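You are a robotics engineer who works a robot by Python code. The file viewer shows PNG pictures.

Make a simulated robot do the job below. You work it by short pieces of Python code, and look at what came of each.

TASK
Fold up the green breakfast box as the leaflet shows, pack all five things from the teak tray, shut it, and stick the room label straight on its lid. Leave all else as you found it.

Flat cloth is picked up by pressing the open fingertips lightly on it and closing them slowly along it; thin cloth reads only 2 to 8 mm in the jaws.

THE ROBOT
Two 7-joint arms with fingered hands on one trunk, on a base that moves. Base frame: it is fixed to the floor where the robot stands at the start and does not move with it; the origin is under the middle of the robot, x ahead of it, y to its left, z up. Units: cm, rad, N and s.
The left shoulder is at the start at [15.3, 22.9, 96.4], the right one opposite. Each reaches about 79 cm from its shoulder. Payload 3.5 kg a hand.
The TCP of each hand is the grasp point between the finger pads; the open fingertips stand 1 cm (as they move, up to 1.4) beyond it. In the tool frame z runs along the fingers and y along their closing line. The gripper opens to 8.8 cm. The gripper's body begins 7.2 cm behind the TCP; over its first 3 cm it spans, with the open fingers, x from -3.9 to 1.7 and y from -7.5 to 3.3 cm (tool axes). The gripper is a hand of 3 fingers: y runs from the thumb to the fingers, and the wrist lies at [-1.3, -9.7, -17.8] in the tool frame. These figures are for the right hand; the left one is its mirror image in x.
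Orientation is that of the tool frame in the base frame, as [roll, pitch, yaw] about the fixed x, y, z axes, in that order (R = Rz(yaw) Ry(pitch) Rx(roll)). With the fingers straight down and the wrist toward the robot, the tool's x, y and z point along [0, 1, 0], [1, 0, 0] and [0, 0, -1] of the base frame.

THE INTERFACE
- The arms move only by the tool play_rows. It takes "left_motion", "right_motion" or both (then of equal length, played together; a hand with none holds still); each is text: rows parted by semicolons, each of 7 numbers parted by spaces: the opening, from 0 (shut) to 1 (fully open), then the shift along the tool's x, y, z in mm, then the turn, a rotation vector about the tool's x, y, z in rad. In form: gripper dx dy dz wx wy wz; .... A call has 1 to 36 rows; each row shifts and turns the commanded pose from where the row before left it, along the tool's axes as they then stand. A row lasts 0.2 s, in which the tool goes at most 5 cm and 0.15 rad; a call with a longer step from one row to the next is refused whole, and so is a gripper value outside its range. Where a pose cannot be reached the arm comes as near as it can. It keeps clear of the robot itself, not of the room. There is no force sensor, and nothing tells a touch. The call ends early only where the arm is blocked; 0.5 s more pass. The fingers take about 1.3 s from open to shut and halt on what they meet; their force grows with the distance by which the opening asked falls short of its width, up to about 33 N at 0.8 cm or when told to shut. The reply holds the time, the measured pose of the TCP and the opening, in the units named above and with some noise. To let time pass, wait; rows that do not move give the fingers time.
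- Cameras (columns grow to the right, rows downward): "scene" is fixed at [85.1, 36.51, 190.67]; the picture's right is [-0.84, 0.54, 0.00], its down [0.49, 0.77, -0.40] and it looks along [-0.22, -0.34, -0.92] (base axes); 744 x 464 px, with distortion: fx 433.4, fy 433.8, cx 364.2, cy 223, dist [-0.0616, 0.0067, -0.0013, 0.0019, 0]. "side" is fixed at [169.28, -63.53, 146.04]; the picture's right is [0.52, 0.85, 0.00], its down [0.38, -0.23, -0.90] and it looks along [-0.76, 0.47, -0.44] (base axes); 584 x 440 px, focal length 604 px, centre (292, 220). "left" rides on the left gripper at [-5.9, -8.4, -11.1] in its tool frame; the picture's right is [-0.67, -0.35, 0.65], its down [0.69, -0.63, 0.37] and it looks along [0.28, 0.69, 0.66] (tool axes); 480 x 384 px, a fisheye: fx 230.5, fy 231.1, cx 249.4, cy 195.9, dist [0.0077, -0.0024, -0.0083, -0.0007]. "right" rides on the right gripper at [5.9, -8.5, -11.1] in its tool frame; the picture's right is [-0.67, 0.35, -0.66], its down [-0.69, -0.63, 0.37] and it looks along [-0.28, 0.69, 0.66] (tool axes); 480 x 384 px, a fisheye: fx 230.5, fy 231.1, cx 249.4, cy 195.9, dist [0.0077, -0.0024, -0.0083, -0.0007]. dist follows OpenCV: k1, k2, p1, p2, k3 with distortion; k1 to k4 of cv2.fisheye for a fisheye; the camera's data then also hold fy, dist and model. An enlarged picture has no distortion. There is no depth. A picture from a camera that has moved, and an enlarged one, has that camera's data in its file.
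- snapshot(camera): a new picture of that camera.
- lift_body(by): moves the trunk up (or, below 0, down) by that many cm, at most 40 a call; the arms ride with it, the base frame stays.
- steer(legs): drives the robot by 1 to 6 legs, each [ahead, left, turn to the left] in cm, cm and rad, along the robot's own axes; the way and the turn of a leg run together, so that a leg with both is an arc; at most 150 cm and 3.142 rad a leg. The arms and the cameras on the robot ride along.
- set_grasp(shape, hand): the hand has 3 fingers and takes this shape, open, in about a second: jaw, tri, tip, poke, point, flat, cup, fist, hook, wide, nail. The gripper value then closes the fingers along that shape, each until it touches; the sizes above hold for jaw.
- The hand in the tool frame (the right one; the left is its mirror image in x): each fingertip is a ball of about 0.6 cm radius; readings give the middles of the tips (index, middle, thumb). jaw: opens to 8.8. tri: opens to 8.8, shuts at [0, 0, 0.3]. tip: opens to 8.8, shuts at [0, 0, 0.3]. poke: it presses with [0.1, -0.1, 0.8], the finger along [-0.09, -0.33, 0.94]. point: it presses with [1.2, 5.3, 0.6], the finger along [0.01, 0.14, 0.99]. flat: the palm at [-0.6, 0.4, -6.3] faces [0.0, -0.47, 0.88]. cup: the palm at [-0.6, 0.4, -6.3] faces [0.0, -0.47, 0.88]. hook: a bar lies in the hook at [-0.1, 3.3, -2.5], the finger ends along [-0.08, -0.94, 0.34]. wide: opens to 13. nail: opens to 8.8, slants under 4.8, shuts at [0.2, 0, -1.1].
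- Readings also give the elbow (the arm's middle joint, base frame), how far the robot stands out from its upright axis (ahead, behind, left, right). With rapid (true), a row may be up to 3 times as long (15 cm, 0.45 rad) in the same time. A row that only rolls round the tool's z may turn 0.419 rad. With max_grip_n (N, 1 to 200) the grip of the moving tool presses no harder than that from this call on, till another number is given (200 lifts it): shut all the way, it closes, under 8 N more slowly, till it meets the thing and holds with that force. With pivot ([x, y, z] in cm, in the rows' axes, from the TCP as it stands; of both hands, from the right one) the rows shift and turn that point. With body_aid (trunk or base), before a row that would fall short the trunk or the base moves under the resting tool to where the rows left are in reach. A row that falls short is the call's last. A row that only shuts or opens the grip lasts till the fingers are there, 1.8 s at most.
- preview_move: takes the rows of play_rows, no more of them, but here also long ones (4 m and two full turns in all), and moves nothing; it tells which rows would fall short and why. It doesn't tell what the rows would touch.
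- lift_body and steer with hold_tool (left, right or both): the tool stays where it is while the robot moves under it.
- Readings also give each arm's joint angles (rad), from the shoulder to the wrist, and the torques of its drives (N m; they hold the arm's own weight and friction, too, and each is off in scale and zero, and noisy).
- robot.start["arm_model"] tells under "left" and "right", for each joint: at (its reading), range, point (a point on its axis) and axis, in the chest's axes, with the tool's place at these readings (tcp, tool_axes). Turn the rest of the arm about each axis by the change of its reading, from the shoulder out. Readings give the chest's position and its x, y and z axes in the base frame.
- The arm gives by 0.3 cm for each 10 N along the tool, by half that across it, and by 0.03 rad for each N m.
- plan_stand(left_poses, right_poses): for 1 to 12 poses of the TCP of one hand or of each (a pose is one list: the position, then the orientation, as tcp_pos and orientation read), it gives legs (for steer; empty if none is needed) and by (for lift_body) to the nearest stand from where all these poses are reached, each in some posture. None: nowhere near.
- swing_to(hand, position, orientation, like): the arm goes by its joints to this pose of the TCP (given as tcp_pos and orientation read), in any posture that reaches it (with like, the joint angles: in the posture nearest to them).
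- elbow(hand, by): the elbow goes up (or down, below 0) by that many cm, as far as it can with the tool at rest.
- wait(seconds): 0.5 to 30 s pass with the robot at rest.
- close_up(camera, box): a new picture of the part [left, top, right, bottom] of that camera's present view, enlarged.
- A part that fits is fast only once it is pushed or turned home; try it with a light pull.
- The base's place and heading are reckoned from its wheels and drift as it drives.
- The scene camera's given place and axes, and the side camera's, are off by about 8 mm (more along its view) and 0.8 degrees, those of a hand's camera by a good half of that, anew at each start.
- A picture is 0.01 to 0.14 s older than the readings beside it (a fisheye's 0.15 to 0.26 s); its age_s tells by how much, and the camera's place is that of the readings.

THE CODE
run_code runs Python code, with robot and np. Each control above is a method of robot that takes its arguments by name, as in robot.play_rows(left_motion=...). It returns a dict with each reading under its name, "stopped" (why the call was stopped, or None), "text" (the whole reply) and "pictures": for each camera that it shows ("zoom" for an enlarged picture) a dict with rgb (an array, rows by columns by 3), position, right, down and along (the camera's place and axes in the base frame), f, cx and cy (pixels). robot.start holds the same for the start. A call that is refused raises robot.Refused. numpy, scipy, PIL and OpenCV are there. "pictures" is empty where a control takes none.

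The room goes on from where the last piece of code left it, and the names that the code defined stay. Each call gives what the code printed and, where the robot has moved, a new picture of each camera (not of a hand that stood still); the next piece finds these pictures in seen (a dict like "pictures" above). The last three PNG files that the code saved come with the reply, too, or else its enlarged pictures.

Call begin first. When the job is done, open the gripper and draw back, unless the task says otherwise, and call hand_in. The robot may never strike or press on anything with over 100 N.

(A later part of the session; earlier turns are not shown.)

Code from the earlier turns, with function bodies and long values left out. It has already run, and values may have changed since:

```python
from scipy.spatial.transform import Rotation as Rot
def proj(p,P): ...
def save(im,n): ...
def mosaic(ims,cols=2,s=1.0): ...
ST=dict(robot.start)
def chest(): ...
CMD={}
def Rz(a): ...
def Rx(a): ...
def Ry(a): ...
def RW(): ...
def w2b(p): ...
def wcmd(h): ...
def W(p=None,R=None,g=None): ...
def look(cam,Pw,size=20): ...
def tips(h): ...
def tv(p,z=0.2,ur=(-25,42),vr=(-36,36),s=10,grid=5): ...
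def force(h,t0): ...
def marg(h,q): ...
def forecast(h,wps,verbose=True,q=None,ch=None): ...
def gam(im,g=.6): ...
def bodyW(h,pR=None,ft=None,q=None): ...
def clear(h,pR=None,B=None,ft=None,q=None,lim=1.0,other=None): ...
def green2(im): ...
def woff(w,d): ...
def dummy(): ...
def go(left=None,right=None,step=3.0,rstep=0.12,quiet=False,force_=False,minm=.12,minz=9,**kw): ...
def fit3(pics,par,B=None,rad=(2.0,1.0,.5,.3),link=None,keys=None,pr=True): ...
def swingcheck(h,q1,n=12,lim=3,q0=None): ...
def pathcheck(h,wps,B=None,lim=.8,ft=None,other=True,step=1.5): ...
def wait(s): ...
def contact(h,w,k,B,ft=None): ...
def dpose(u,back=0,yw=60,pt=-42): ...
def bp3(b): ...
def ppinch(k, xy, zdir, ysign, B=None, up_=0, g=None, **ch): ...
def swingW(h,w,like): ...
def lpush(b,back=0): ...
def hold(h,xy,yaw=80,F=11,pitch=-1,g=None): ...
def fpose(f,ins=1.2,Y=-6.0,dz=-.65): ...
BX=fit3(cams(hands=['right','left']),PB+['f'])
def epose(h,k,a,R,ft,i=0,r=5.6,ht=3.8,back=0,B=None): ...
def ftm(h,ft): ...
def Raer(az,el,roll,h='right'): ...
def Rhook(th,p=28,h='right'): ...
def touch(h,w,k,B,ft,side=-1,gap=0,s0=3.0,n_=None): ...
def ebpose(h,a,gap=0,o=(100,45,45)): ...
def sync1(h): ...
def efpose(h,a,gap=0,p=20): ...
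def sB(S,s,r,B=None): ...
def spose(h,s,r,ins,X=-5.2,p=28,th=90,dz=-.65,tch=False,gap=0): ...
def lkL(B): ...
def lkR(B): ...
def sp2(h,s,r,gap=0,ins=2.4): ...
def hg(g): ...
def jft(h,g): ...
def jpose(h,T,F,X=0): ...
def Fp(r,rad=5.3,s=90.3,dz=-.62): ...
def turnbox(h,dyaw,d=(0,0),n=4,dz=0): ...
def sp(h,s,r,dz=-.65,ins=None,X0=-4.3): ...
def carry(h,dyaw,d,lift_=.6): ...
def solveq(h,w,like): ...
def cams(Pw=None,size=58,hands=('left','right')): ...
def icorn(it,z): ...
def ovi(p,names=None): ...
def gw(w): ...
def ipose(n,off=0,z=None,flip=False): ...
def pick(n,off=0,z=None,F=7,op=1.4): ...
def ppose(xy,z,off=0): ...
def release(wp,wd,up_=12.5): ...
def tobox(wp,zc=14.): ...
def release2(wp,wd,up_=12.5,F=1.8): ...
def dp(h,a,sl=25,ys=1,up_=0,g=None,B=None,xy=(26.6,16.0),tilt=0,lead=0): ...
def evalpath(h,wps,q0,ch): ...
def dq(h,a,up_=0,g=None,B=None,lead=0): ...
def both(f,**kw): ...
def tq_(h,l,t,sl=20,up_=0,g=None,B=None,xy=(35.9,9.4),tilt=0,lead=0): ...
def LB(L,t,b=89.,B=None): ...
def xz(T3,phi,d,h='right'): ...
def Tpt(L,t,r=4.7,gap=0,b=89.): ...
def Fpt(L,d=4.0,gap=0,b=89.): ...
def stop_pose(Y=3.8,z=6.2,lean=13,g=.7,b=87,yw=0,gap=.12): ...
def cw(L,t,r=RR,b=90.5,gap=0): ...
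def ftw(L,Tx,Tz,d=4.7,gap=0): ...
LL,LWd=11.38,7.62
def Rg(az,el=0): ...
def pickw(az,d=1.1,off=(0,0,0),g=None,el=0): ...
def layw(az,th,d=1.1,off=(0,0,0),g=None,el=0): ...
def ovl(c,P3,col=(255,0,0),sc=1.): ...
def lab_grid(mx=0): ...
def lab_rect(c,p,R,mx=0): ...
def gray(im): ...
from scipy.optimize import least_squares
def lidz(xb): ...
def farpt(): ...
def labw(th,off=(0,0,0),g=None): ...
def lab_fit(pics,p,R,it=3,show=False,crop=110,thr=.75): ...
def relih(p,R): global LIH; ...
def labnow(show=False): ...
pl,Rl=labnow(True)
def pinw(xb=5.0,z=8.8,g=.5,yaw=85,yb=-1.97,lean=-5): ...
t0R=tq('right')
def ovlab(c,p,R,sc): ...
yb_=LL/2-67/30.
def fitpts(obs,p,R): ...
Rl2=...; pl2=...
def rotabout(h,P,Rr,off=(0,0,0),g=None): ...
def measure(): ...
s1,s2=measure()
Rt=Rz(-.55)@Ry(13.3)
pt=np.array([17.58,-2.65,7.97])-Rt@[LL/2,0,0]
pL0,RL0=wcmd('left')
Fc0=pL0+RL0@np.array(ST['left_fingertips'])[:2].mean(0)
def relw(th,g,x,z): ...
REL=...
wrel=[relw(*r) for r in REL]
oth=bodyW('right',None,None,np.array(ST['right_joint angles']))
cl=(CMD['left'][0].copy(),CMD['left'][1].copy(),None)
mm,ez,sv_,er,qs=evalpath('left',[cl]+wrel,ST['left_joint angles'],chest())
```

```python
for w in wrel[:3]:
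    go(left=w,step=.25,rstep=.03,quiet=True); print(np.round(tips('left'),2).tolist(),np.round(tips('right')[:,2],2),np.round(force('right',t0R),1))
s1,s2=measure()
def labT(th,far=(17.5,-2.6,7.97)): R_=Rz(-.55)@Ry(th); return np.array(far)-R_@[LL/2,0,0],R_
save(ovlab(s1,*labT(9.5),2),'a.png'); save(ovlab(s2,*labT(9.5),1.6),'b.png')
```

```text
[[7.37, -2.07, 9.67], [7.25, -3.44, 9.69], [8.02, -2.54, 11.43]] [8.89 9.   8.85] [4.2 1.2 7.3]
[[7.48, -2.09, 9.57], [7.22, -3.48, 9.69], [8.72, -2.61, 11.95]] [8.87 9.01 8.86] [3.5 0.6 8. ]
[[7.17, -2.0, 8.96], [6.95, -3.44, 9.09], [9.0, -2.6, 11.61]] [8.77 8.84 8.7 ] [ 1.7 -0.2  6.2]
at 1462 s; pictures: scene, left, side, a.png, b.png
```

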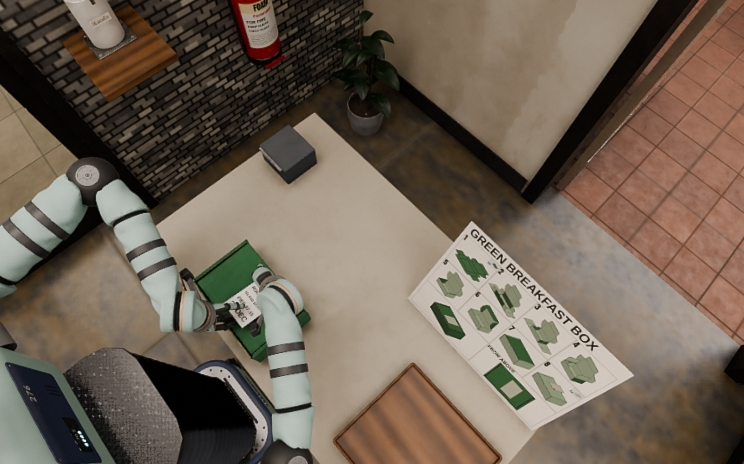

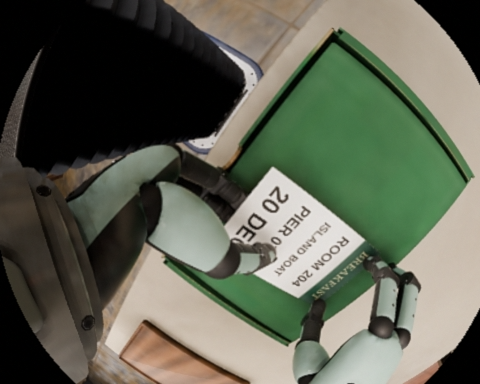

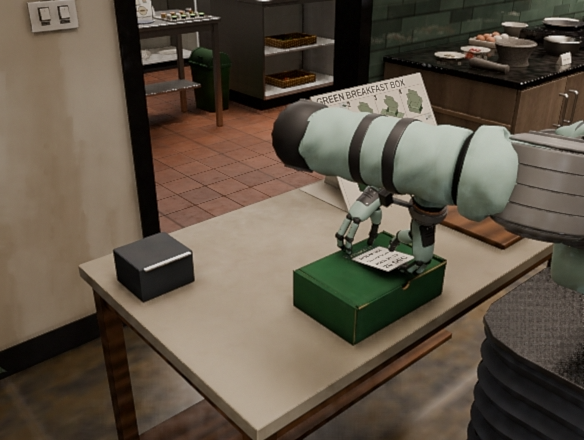

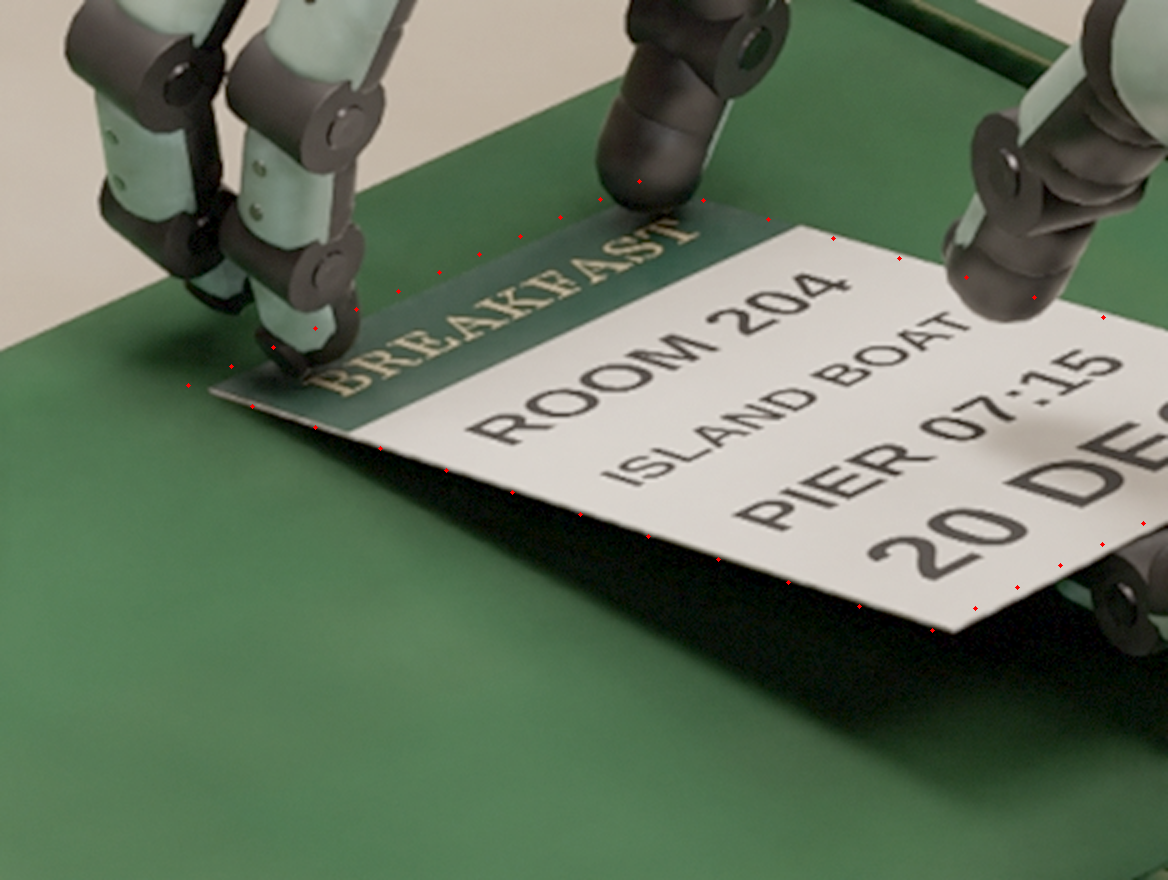

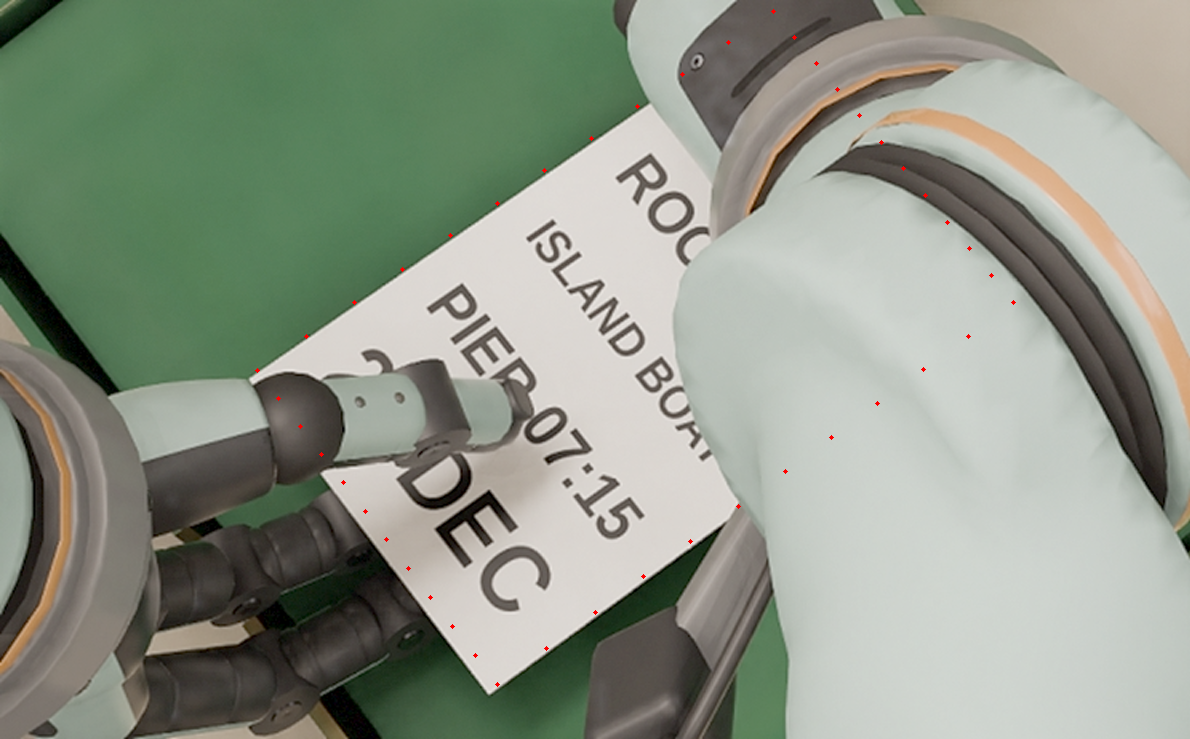

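```python
print(np.round(tips('right'),2).tolist())
cr=(CMD['right'][0].copy(),CMD['right'][1].copy(),None)
go(left=relw(24,.25,7.15,8.8),right=woff(cr,[.35,.05,0]),step=.15,rstep=.02,quiet=True); wait(.5)
print(np.round(tips('left'),2).tolist(),np.round(tips('right'),2).tolist(),np.round(force('right',t0R),1))
s1,s2=measure()
save(ovlab(s1,*labT(7.8),2),'a.png'); save(ovlab(s2,*labT(7.8),1.6),'b.png')
```

```text
[[16.73, 0.24, 8.77], [18.2, 0.1, 8.84], [16.69, -5.44, 8.7]]
[[7.28, -2.18, 8.83], [7.15, -3.43, 8.8], [9.51, -2.6, 11.55]] [[17.06, 0.32, 8.72], [18.55, 0.19, 8.85], [16.93, -5.38, 8.64]] [-2.2 -1.6  7.9]
at 1464 s; pictures: scene, left, side, a.png, b.png
```

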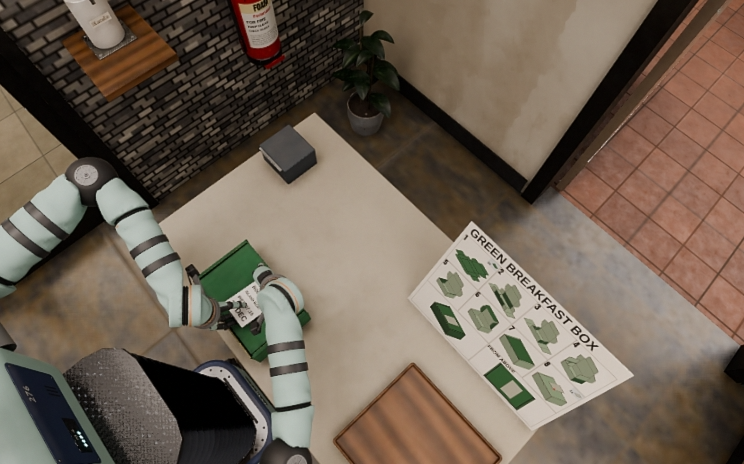

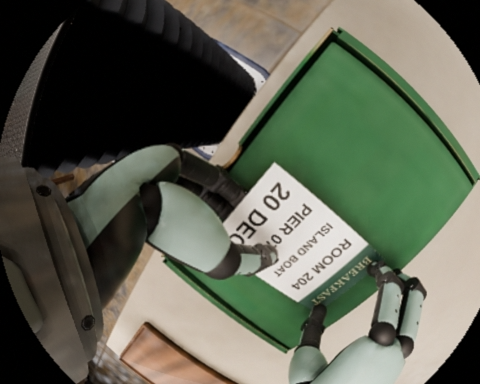

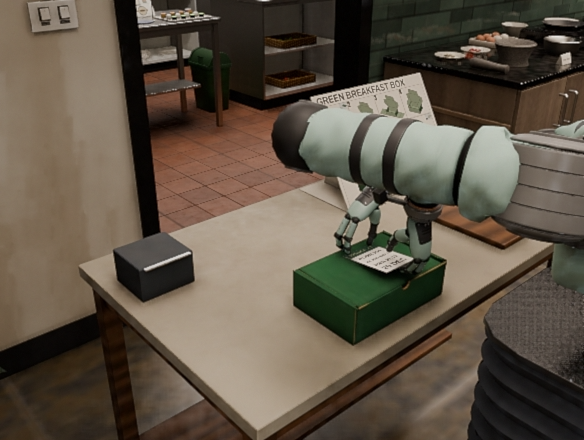

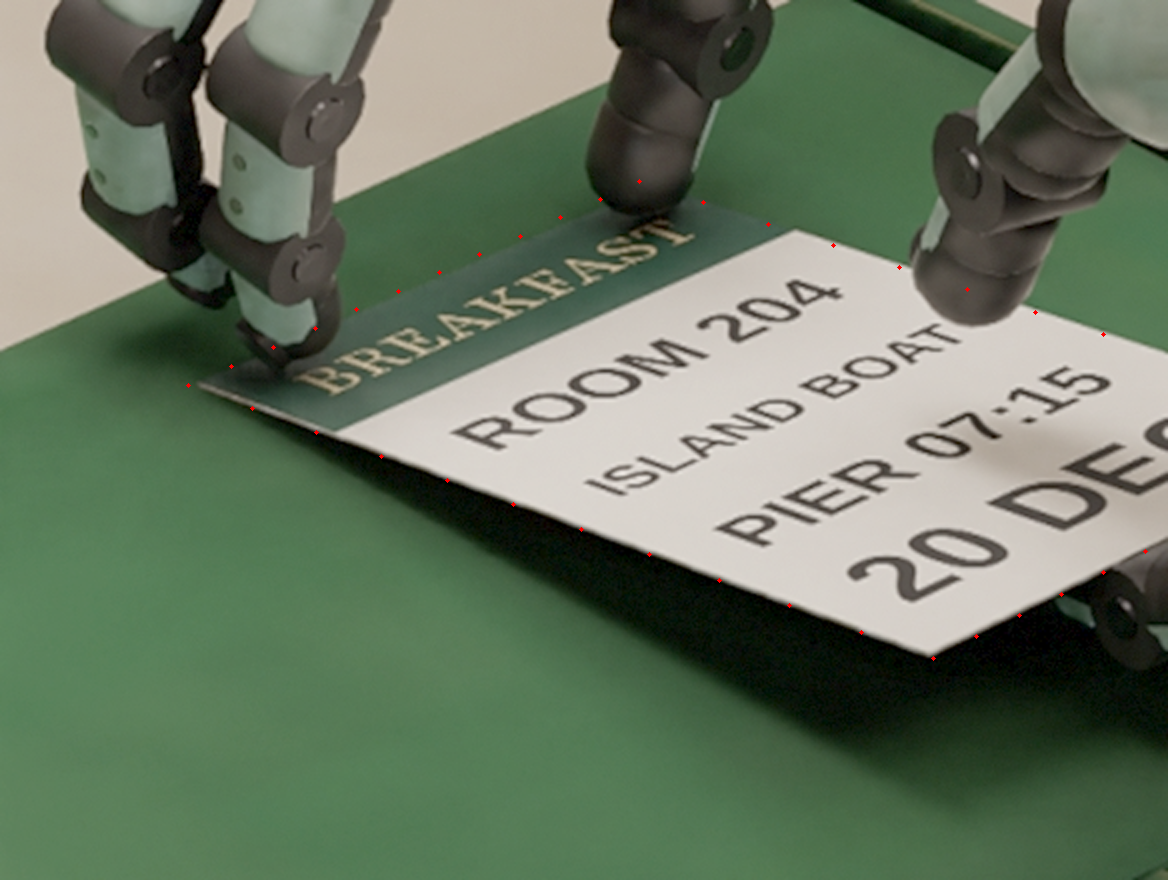

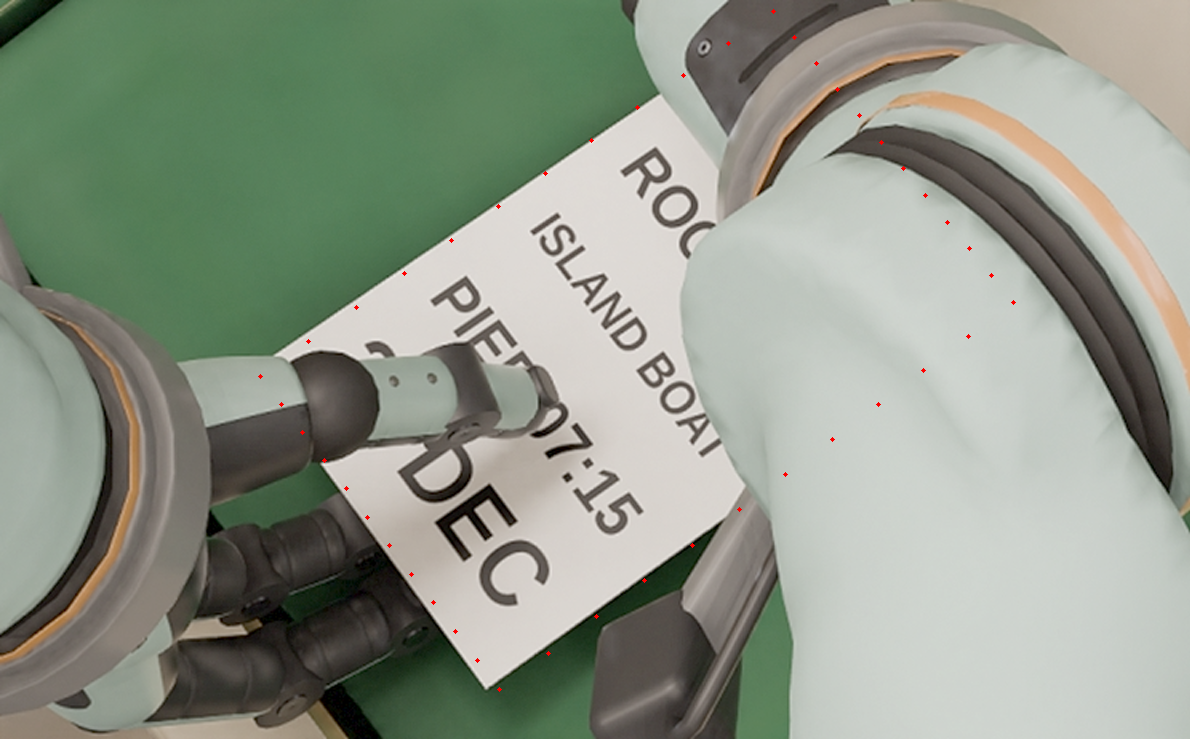

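```python
Fc0[1]-=.15
cr=(CMD['right'][0].copy(),CMD['right'][1].copy(),None)
go(left=relw(27,.25,7.0,8.6),right=woff(cr,[0,0,-.1]),step=.12,rstep=.02,quiet=True)
print(np.round(tips('left'),2).tolist(),np.round(tips('right'),2).tolist(),np.round(force('right',t0R),1))
go(left=relw(27,.25,6.3,8.55),step=.12,rstep=.02,quiet=True)
print(np.round(tips('left'),2).tolist(),np.round(tips('right'),2).tolist(),np.round(force('right',t0R),1))
s1,s2=measure()
save(ovlab(s1,*labT(6),2),'a.png'); save(ovlab(s2,*labT(6),1.6),'b.png')
```

```text
[[7.11, -2.09, 8.54], [6.93, -3.51, 8.5], [9.45, -2.68, 11.1]] [[16.98, 0.5, 8.74], [18.47, 0.37, 8.86], [17.05, -5.18, 8.72]] [1.9 1.9 7. ]
[[6.2, -2.13, 8.56], [6.15, -3.54, 8.52], [8.66, -2.7, 11.13]] [[17.0, 0.54, 8.75], [18.49, 0.41, 8.87], [16.96, -5.17, 8.69]] [2.7 1.8 7.8]
at 1467 s; pictures: scene, left, side, a.png, b.png
```

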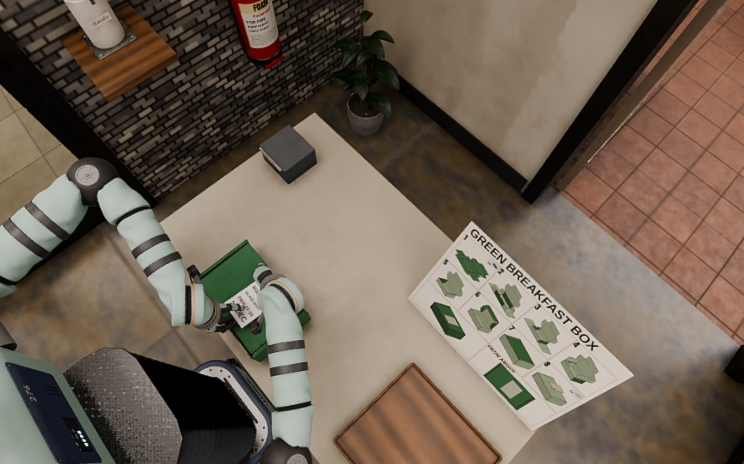

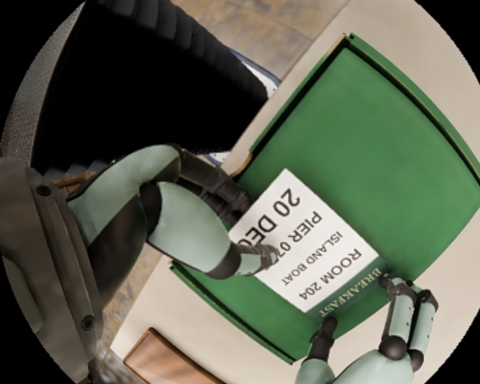

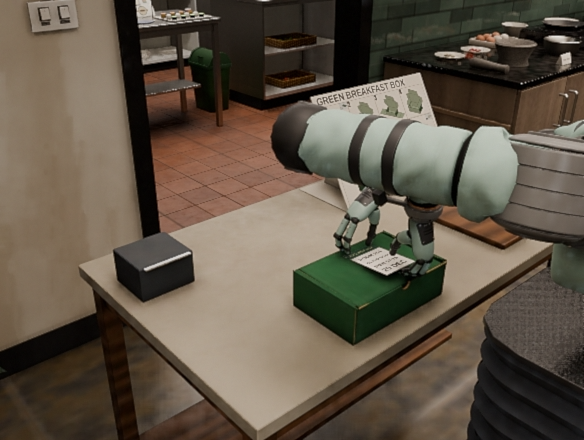

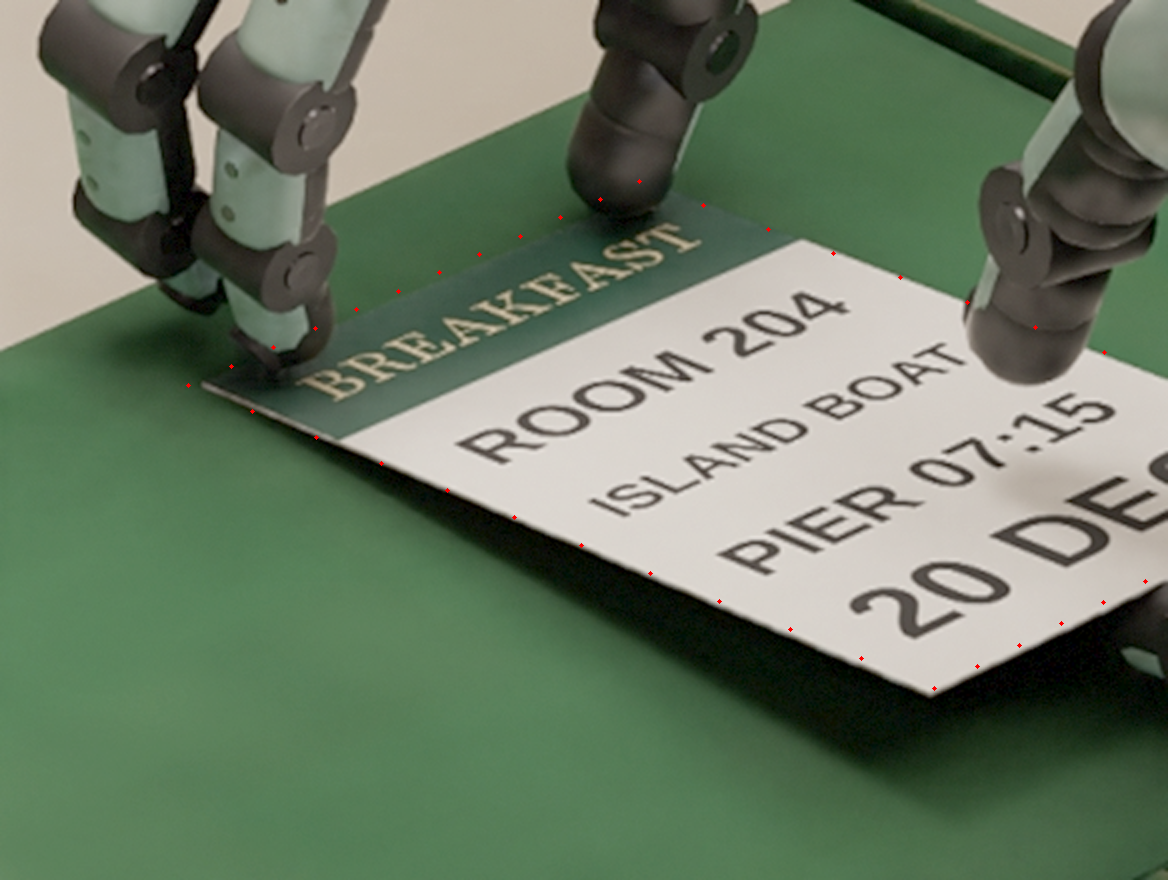

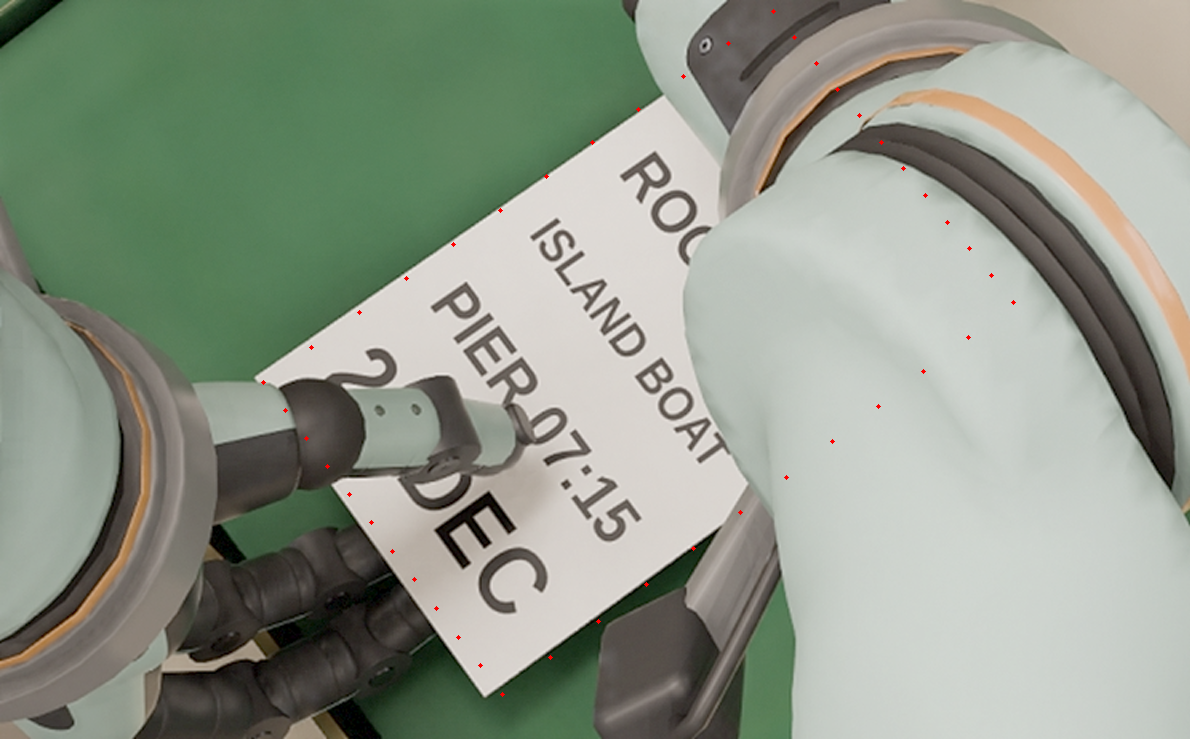

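```python
Fc0[1]-=.3
tr=tips('right')
go(left=relw(27,.25,6.3,8.55),right=rotabout('right',(tr[0]+tr[2])/2,Rz(1.3)),step=.1,rstep=.008,quiet=True); wait(.5)
print(np.round(tips('left'),2).tolist(),np.round(tips('right'),2).tolist(),np.round(force('right',t0R),1))
s1,s2=measure()
save(ovlab(s1,*labT(6),2),'a.png'); save(ovlab(s2,*labT(6),1.6),'b.png')
```

```text
[[6.22, -2.5, 8.57], [6.16, -3.91, 8.52], [8.69, -3.07, 11.12]] [[16.96, 0.53, 8.71], [18.45, 0.43, 8.84], [16.91, -5.17, 8.77]] [1.7 1.6 6.9]
at 1469 s; pictures: scene, left, side, a.png, b.png
```

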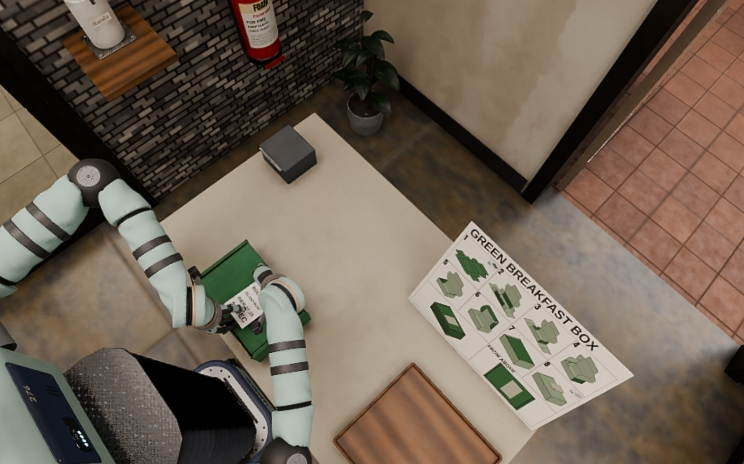

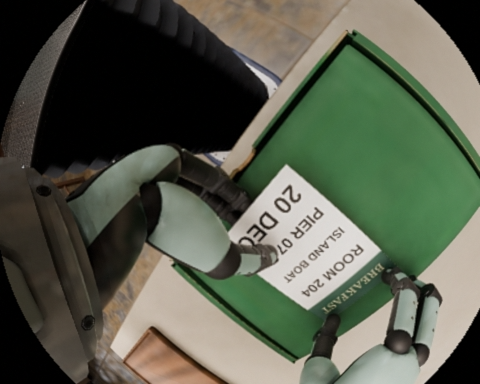

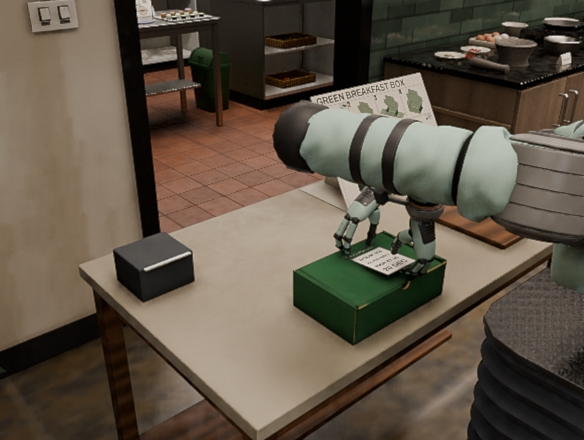

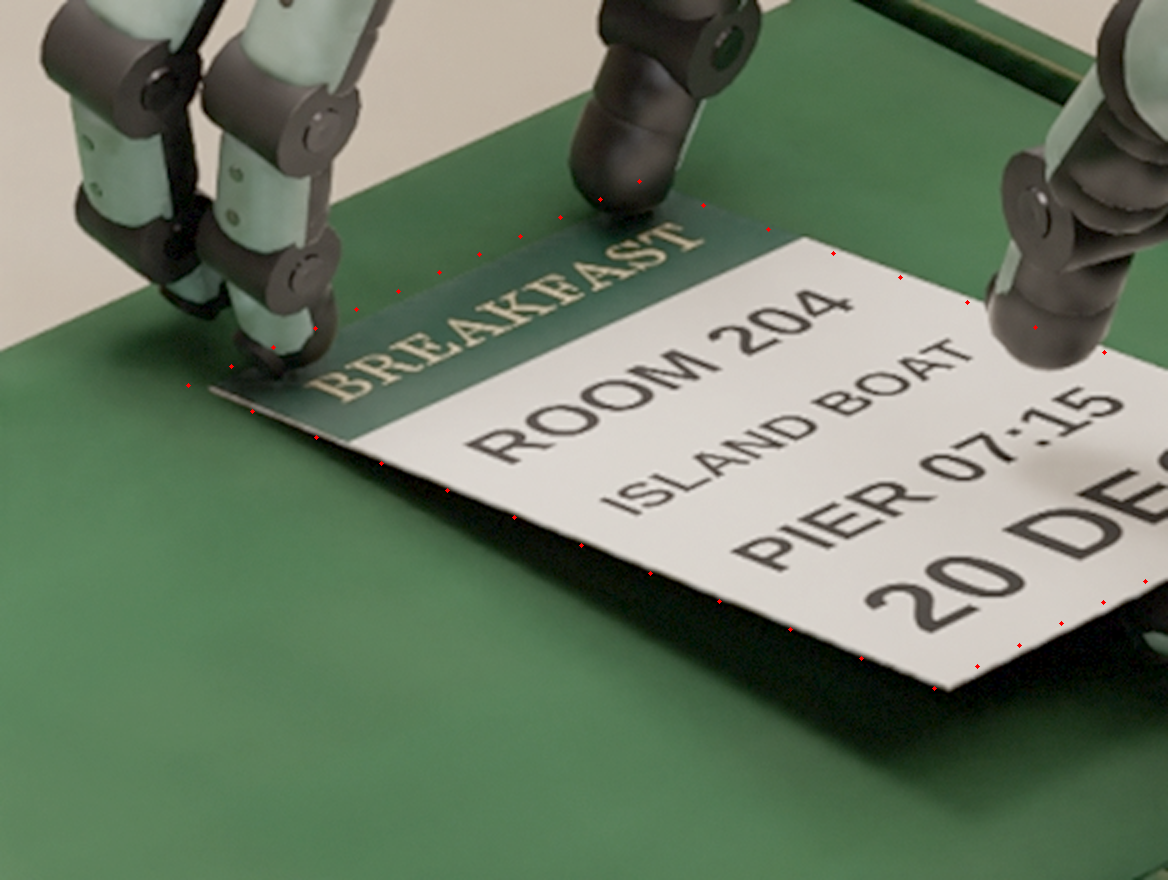

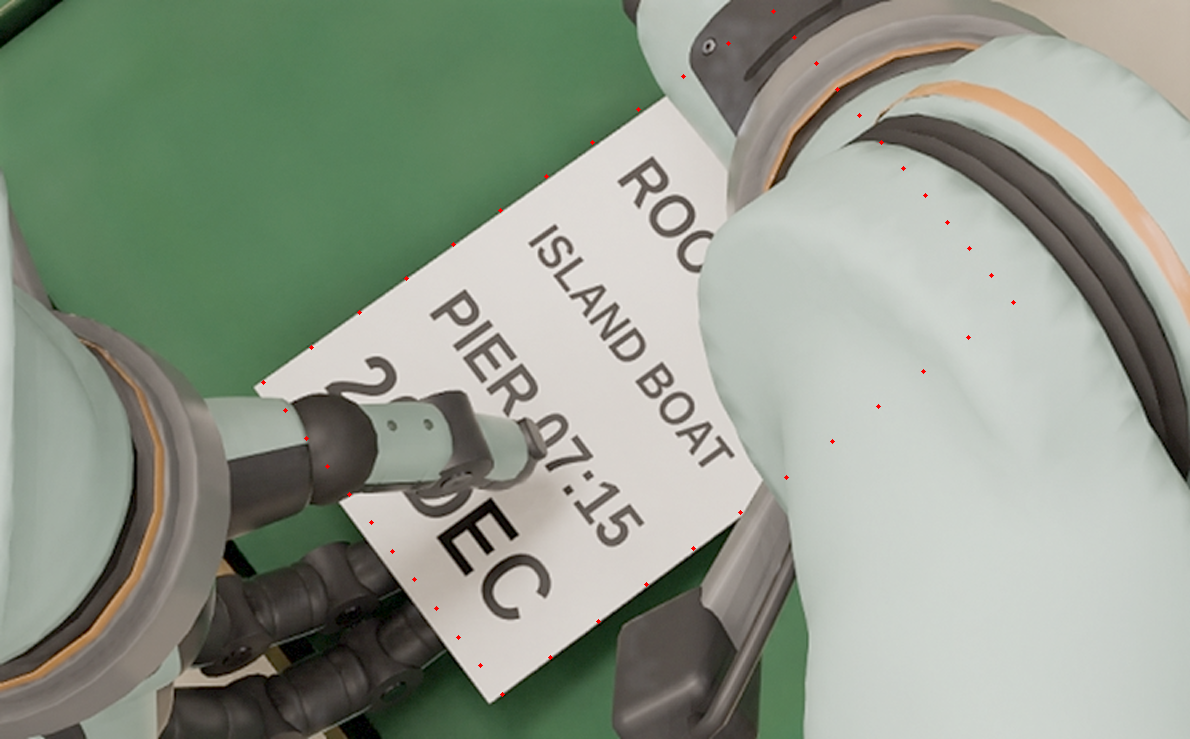

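```python
cr=(CMD['right'][0].copy(),CMD['right'][1].copy(),None)
go(left=relw(27,.25,5.5,8.55),right=woff(cr,[.12,0,-.05]),step=.12,rstep=.02,quiet=True)
print(np.round(tips('left'),2).tolist(),np.round(tips('right'),2).tolist(),np.round(force('right',t0R),1))
go(left=relw(27,.25,4.7,8.8),step=.2,rstep=.02,quiet=True); wait(.5)
print(np.round(tips('left'),2).tolist(),np.round(tips('right'),2).tolist(),np.round(force('right',t0R),1))
s1,s2=measure()
save(ovlab(s1,*labT(-1.2),2),'a.png'); save(ovlab(s2,*labT(-1.2),1.6),'b.png')
```

```text
[[5.51, -2.51, 8.63], [5.45, -3.91, 8.59], [7.97, -3.08, 11.19]] [[17.06, 0.4, 8.68], [18.55, 0.3, 8.8], [16.98, -5.38, 8.65]] [-1.4  1.3  8.2]
[[4.78, -2.52, 8.91], [4.73, -3.93, 8.87], [7.25, -3.09, 11.47]] [[17.06, 0.38, 8.64], [18.55, 0.28, 8.75], [17.11, -5.39, 8.74]] [-1.1  2.   6.7]
at 1472 s; pictures: scene, left, side, a.png, b.png
```

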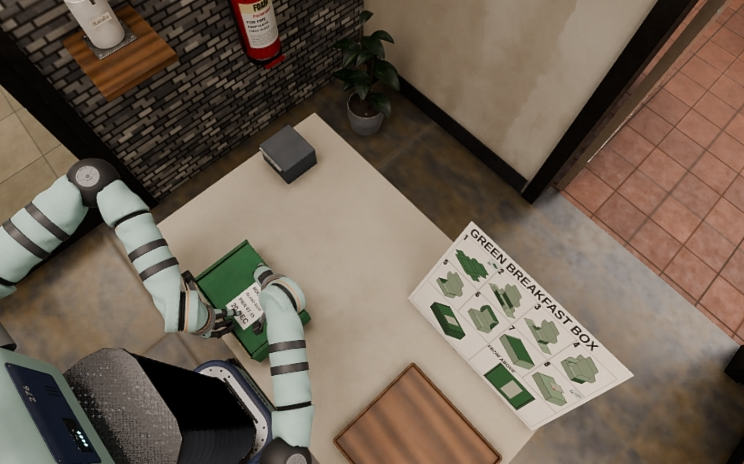

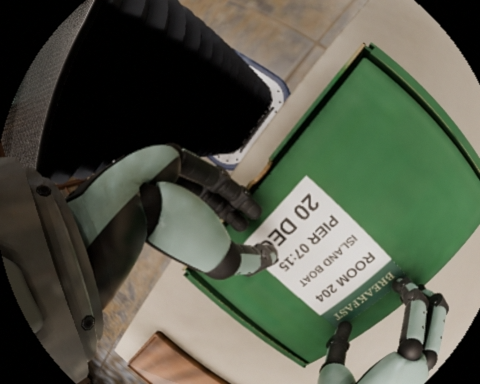

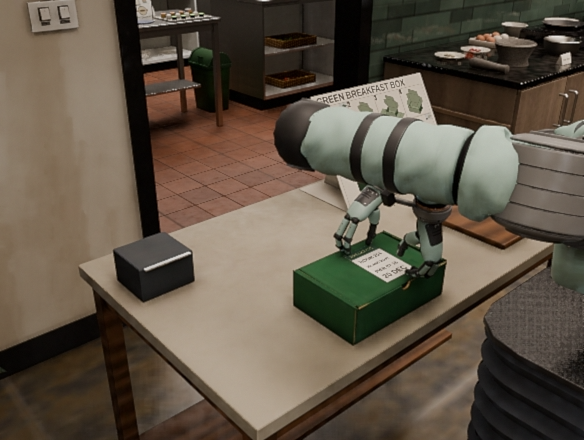

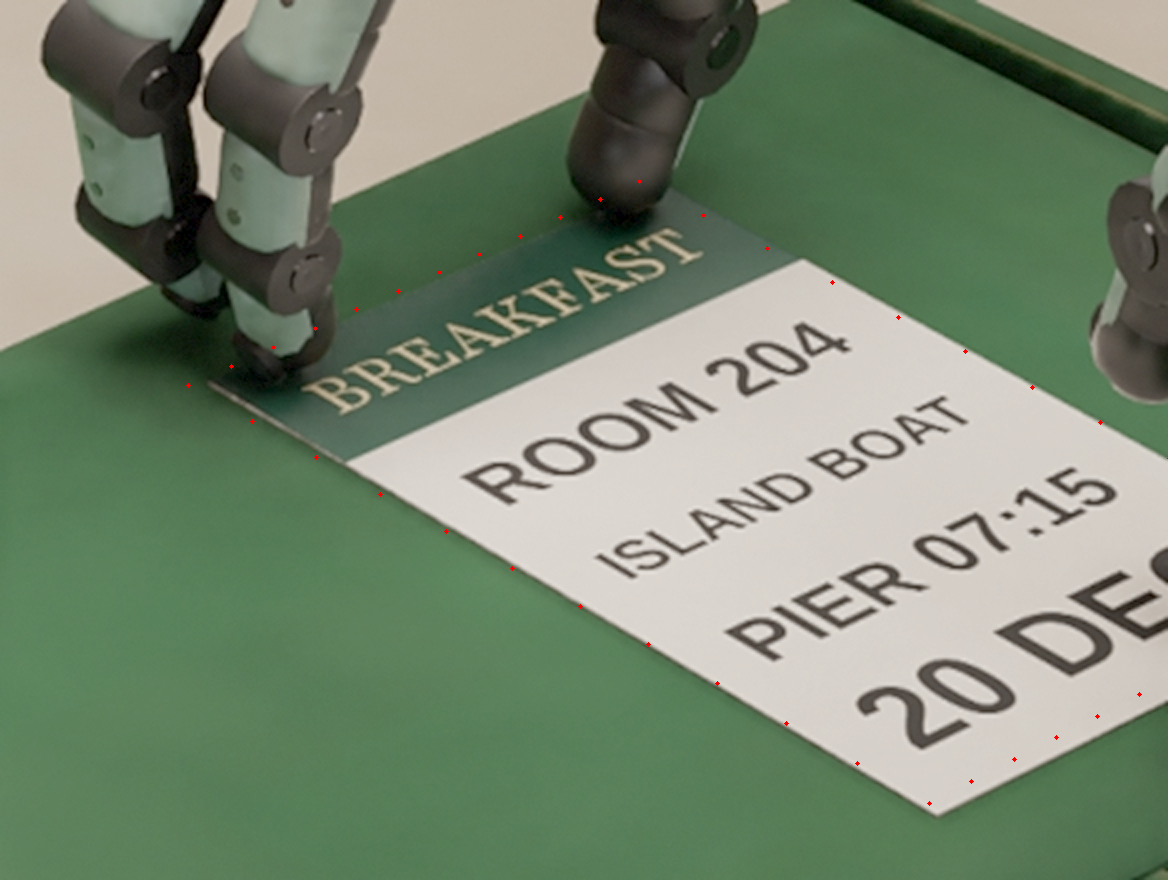

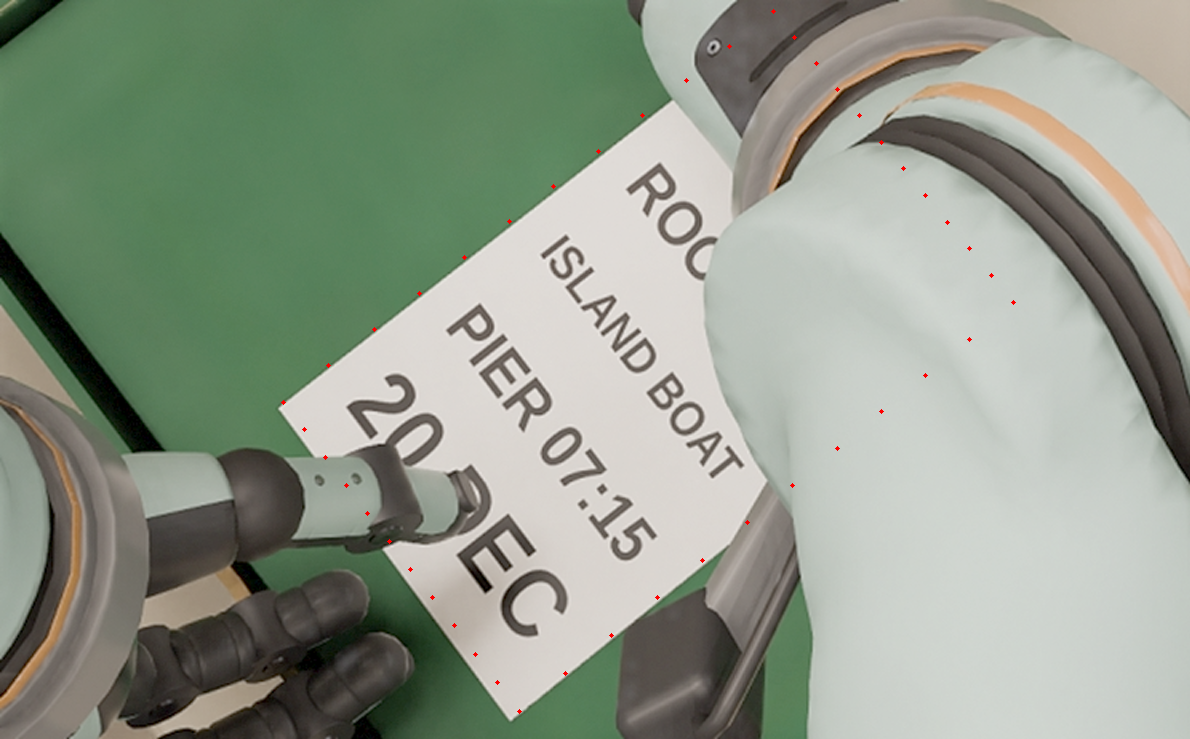

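```python
cr=(CMD['right'][0].copy(),CMD['right'][1].copy(),None)
w1=relw(25,.25,3.8,12); w2=woff(relw(15,.25,3.8,12),[8,22,6]); w2=(w2[0],RW()@Rz(-10)@RW().T@w2[1],.25)
forecast('left',[w1,w2])
go(left=[w1,w2],step=2,quiet=True)
go(right=woff(cr,[0,0,1.5]),step=.4,quiet=True)
go(right=pinw(z=13,yb=-17,xb=6),step=2,quiet=True)
pT,RT=labT(-1.2)
cs2=[look('scene',pT,17),look('side',pT,14)]
pl,Rl=lab_fit(cs2,pT,RT,crop=8)
cb=[look('scene',(11.8,-.6,6),34),look('side',(11.8,-.6,4),27)]
Bf=fit3(cb,['x','y','yaw'],dict(BX))
print('in box frame',Rz(-Bf['yaw'])@(pl-[Bf['x'],Bf['y'],0]))
save(tv(cb[0],7.85,(0,24),(-16,15),28,2),'a.png'); save(mosaic([gam(c['rgb']) for c in cb],2,1.3),'b.png')
```

```text
left {'margin': 0.24, 'joint': 4.0, 'row': 7.0, 'n': 11.0, 'elbowZ': 42.0, 'err': 0.17, 'sv': 9.6} end q [ 1.52  1.46 -1.58  2.23  1.69 -1.16 -1.92] elbow [-11.48  43.58  47.16]
label [11.62 -2.72  7.81] roll/pitch/yaw [ 0.11 -2.11 -1.68] rms 0.008 [('scene', 1.0), ('side', 0.99)] far [17.3  -2.89  8.02]
x=11.76 y=-0.57 yaw=-0.5(0.1) | n [97, 122] med 0.020
in box frame [-0.12 -2.15  7.81]
at 1479 s; pictures: scene, right, left, side, a.png, b.png
```

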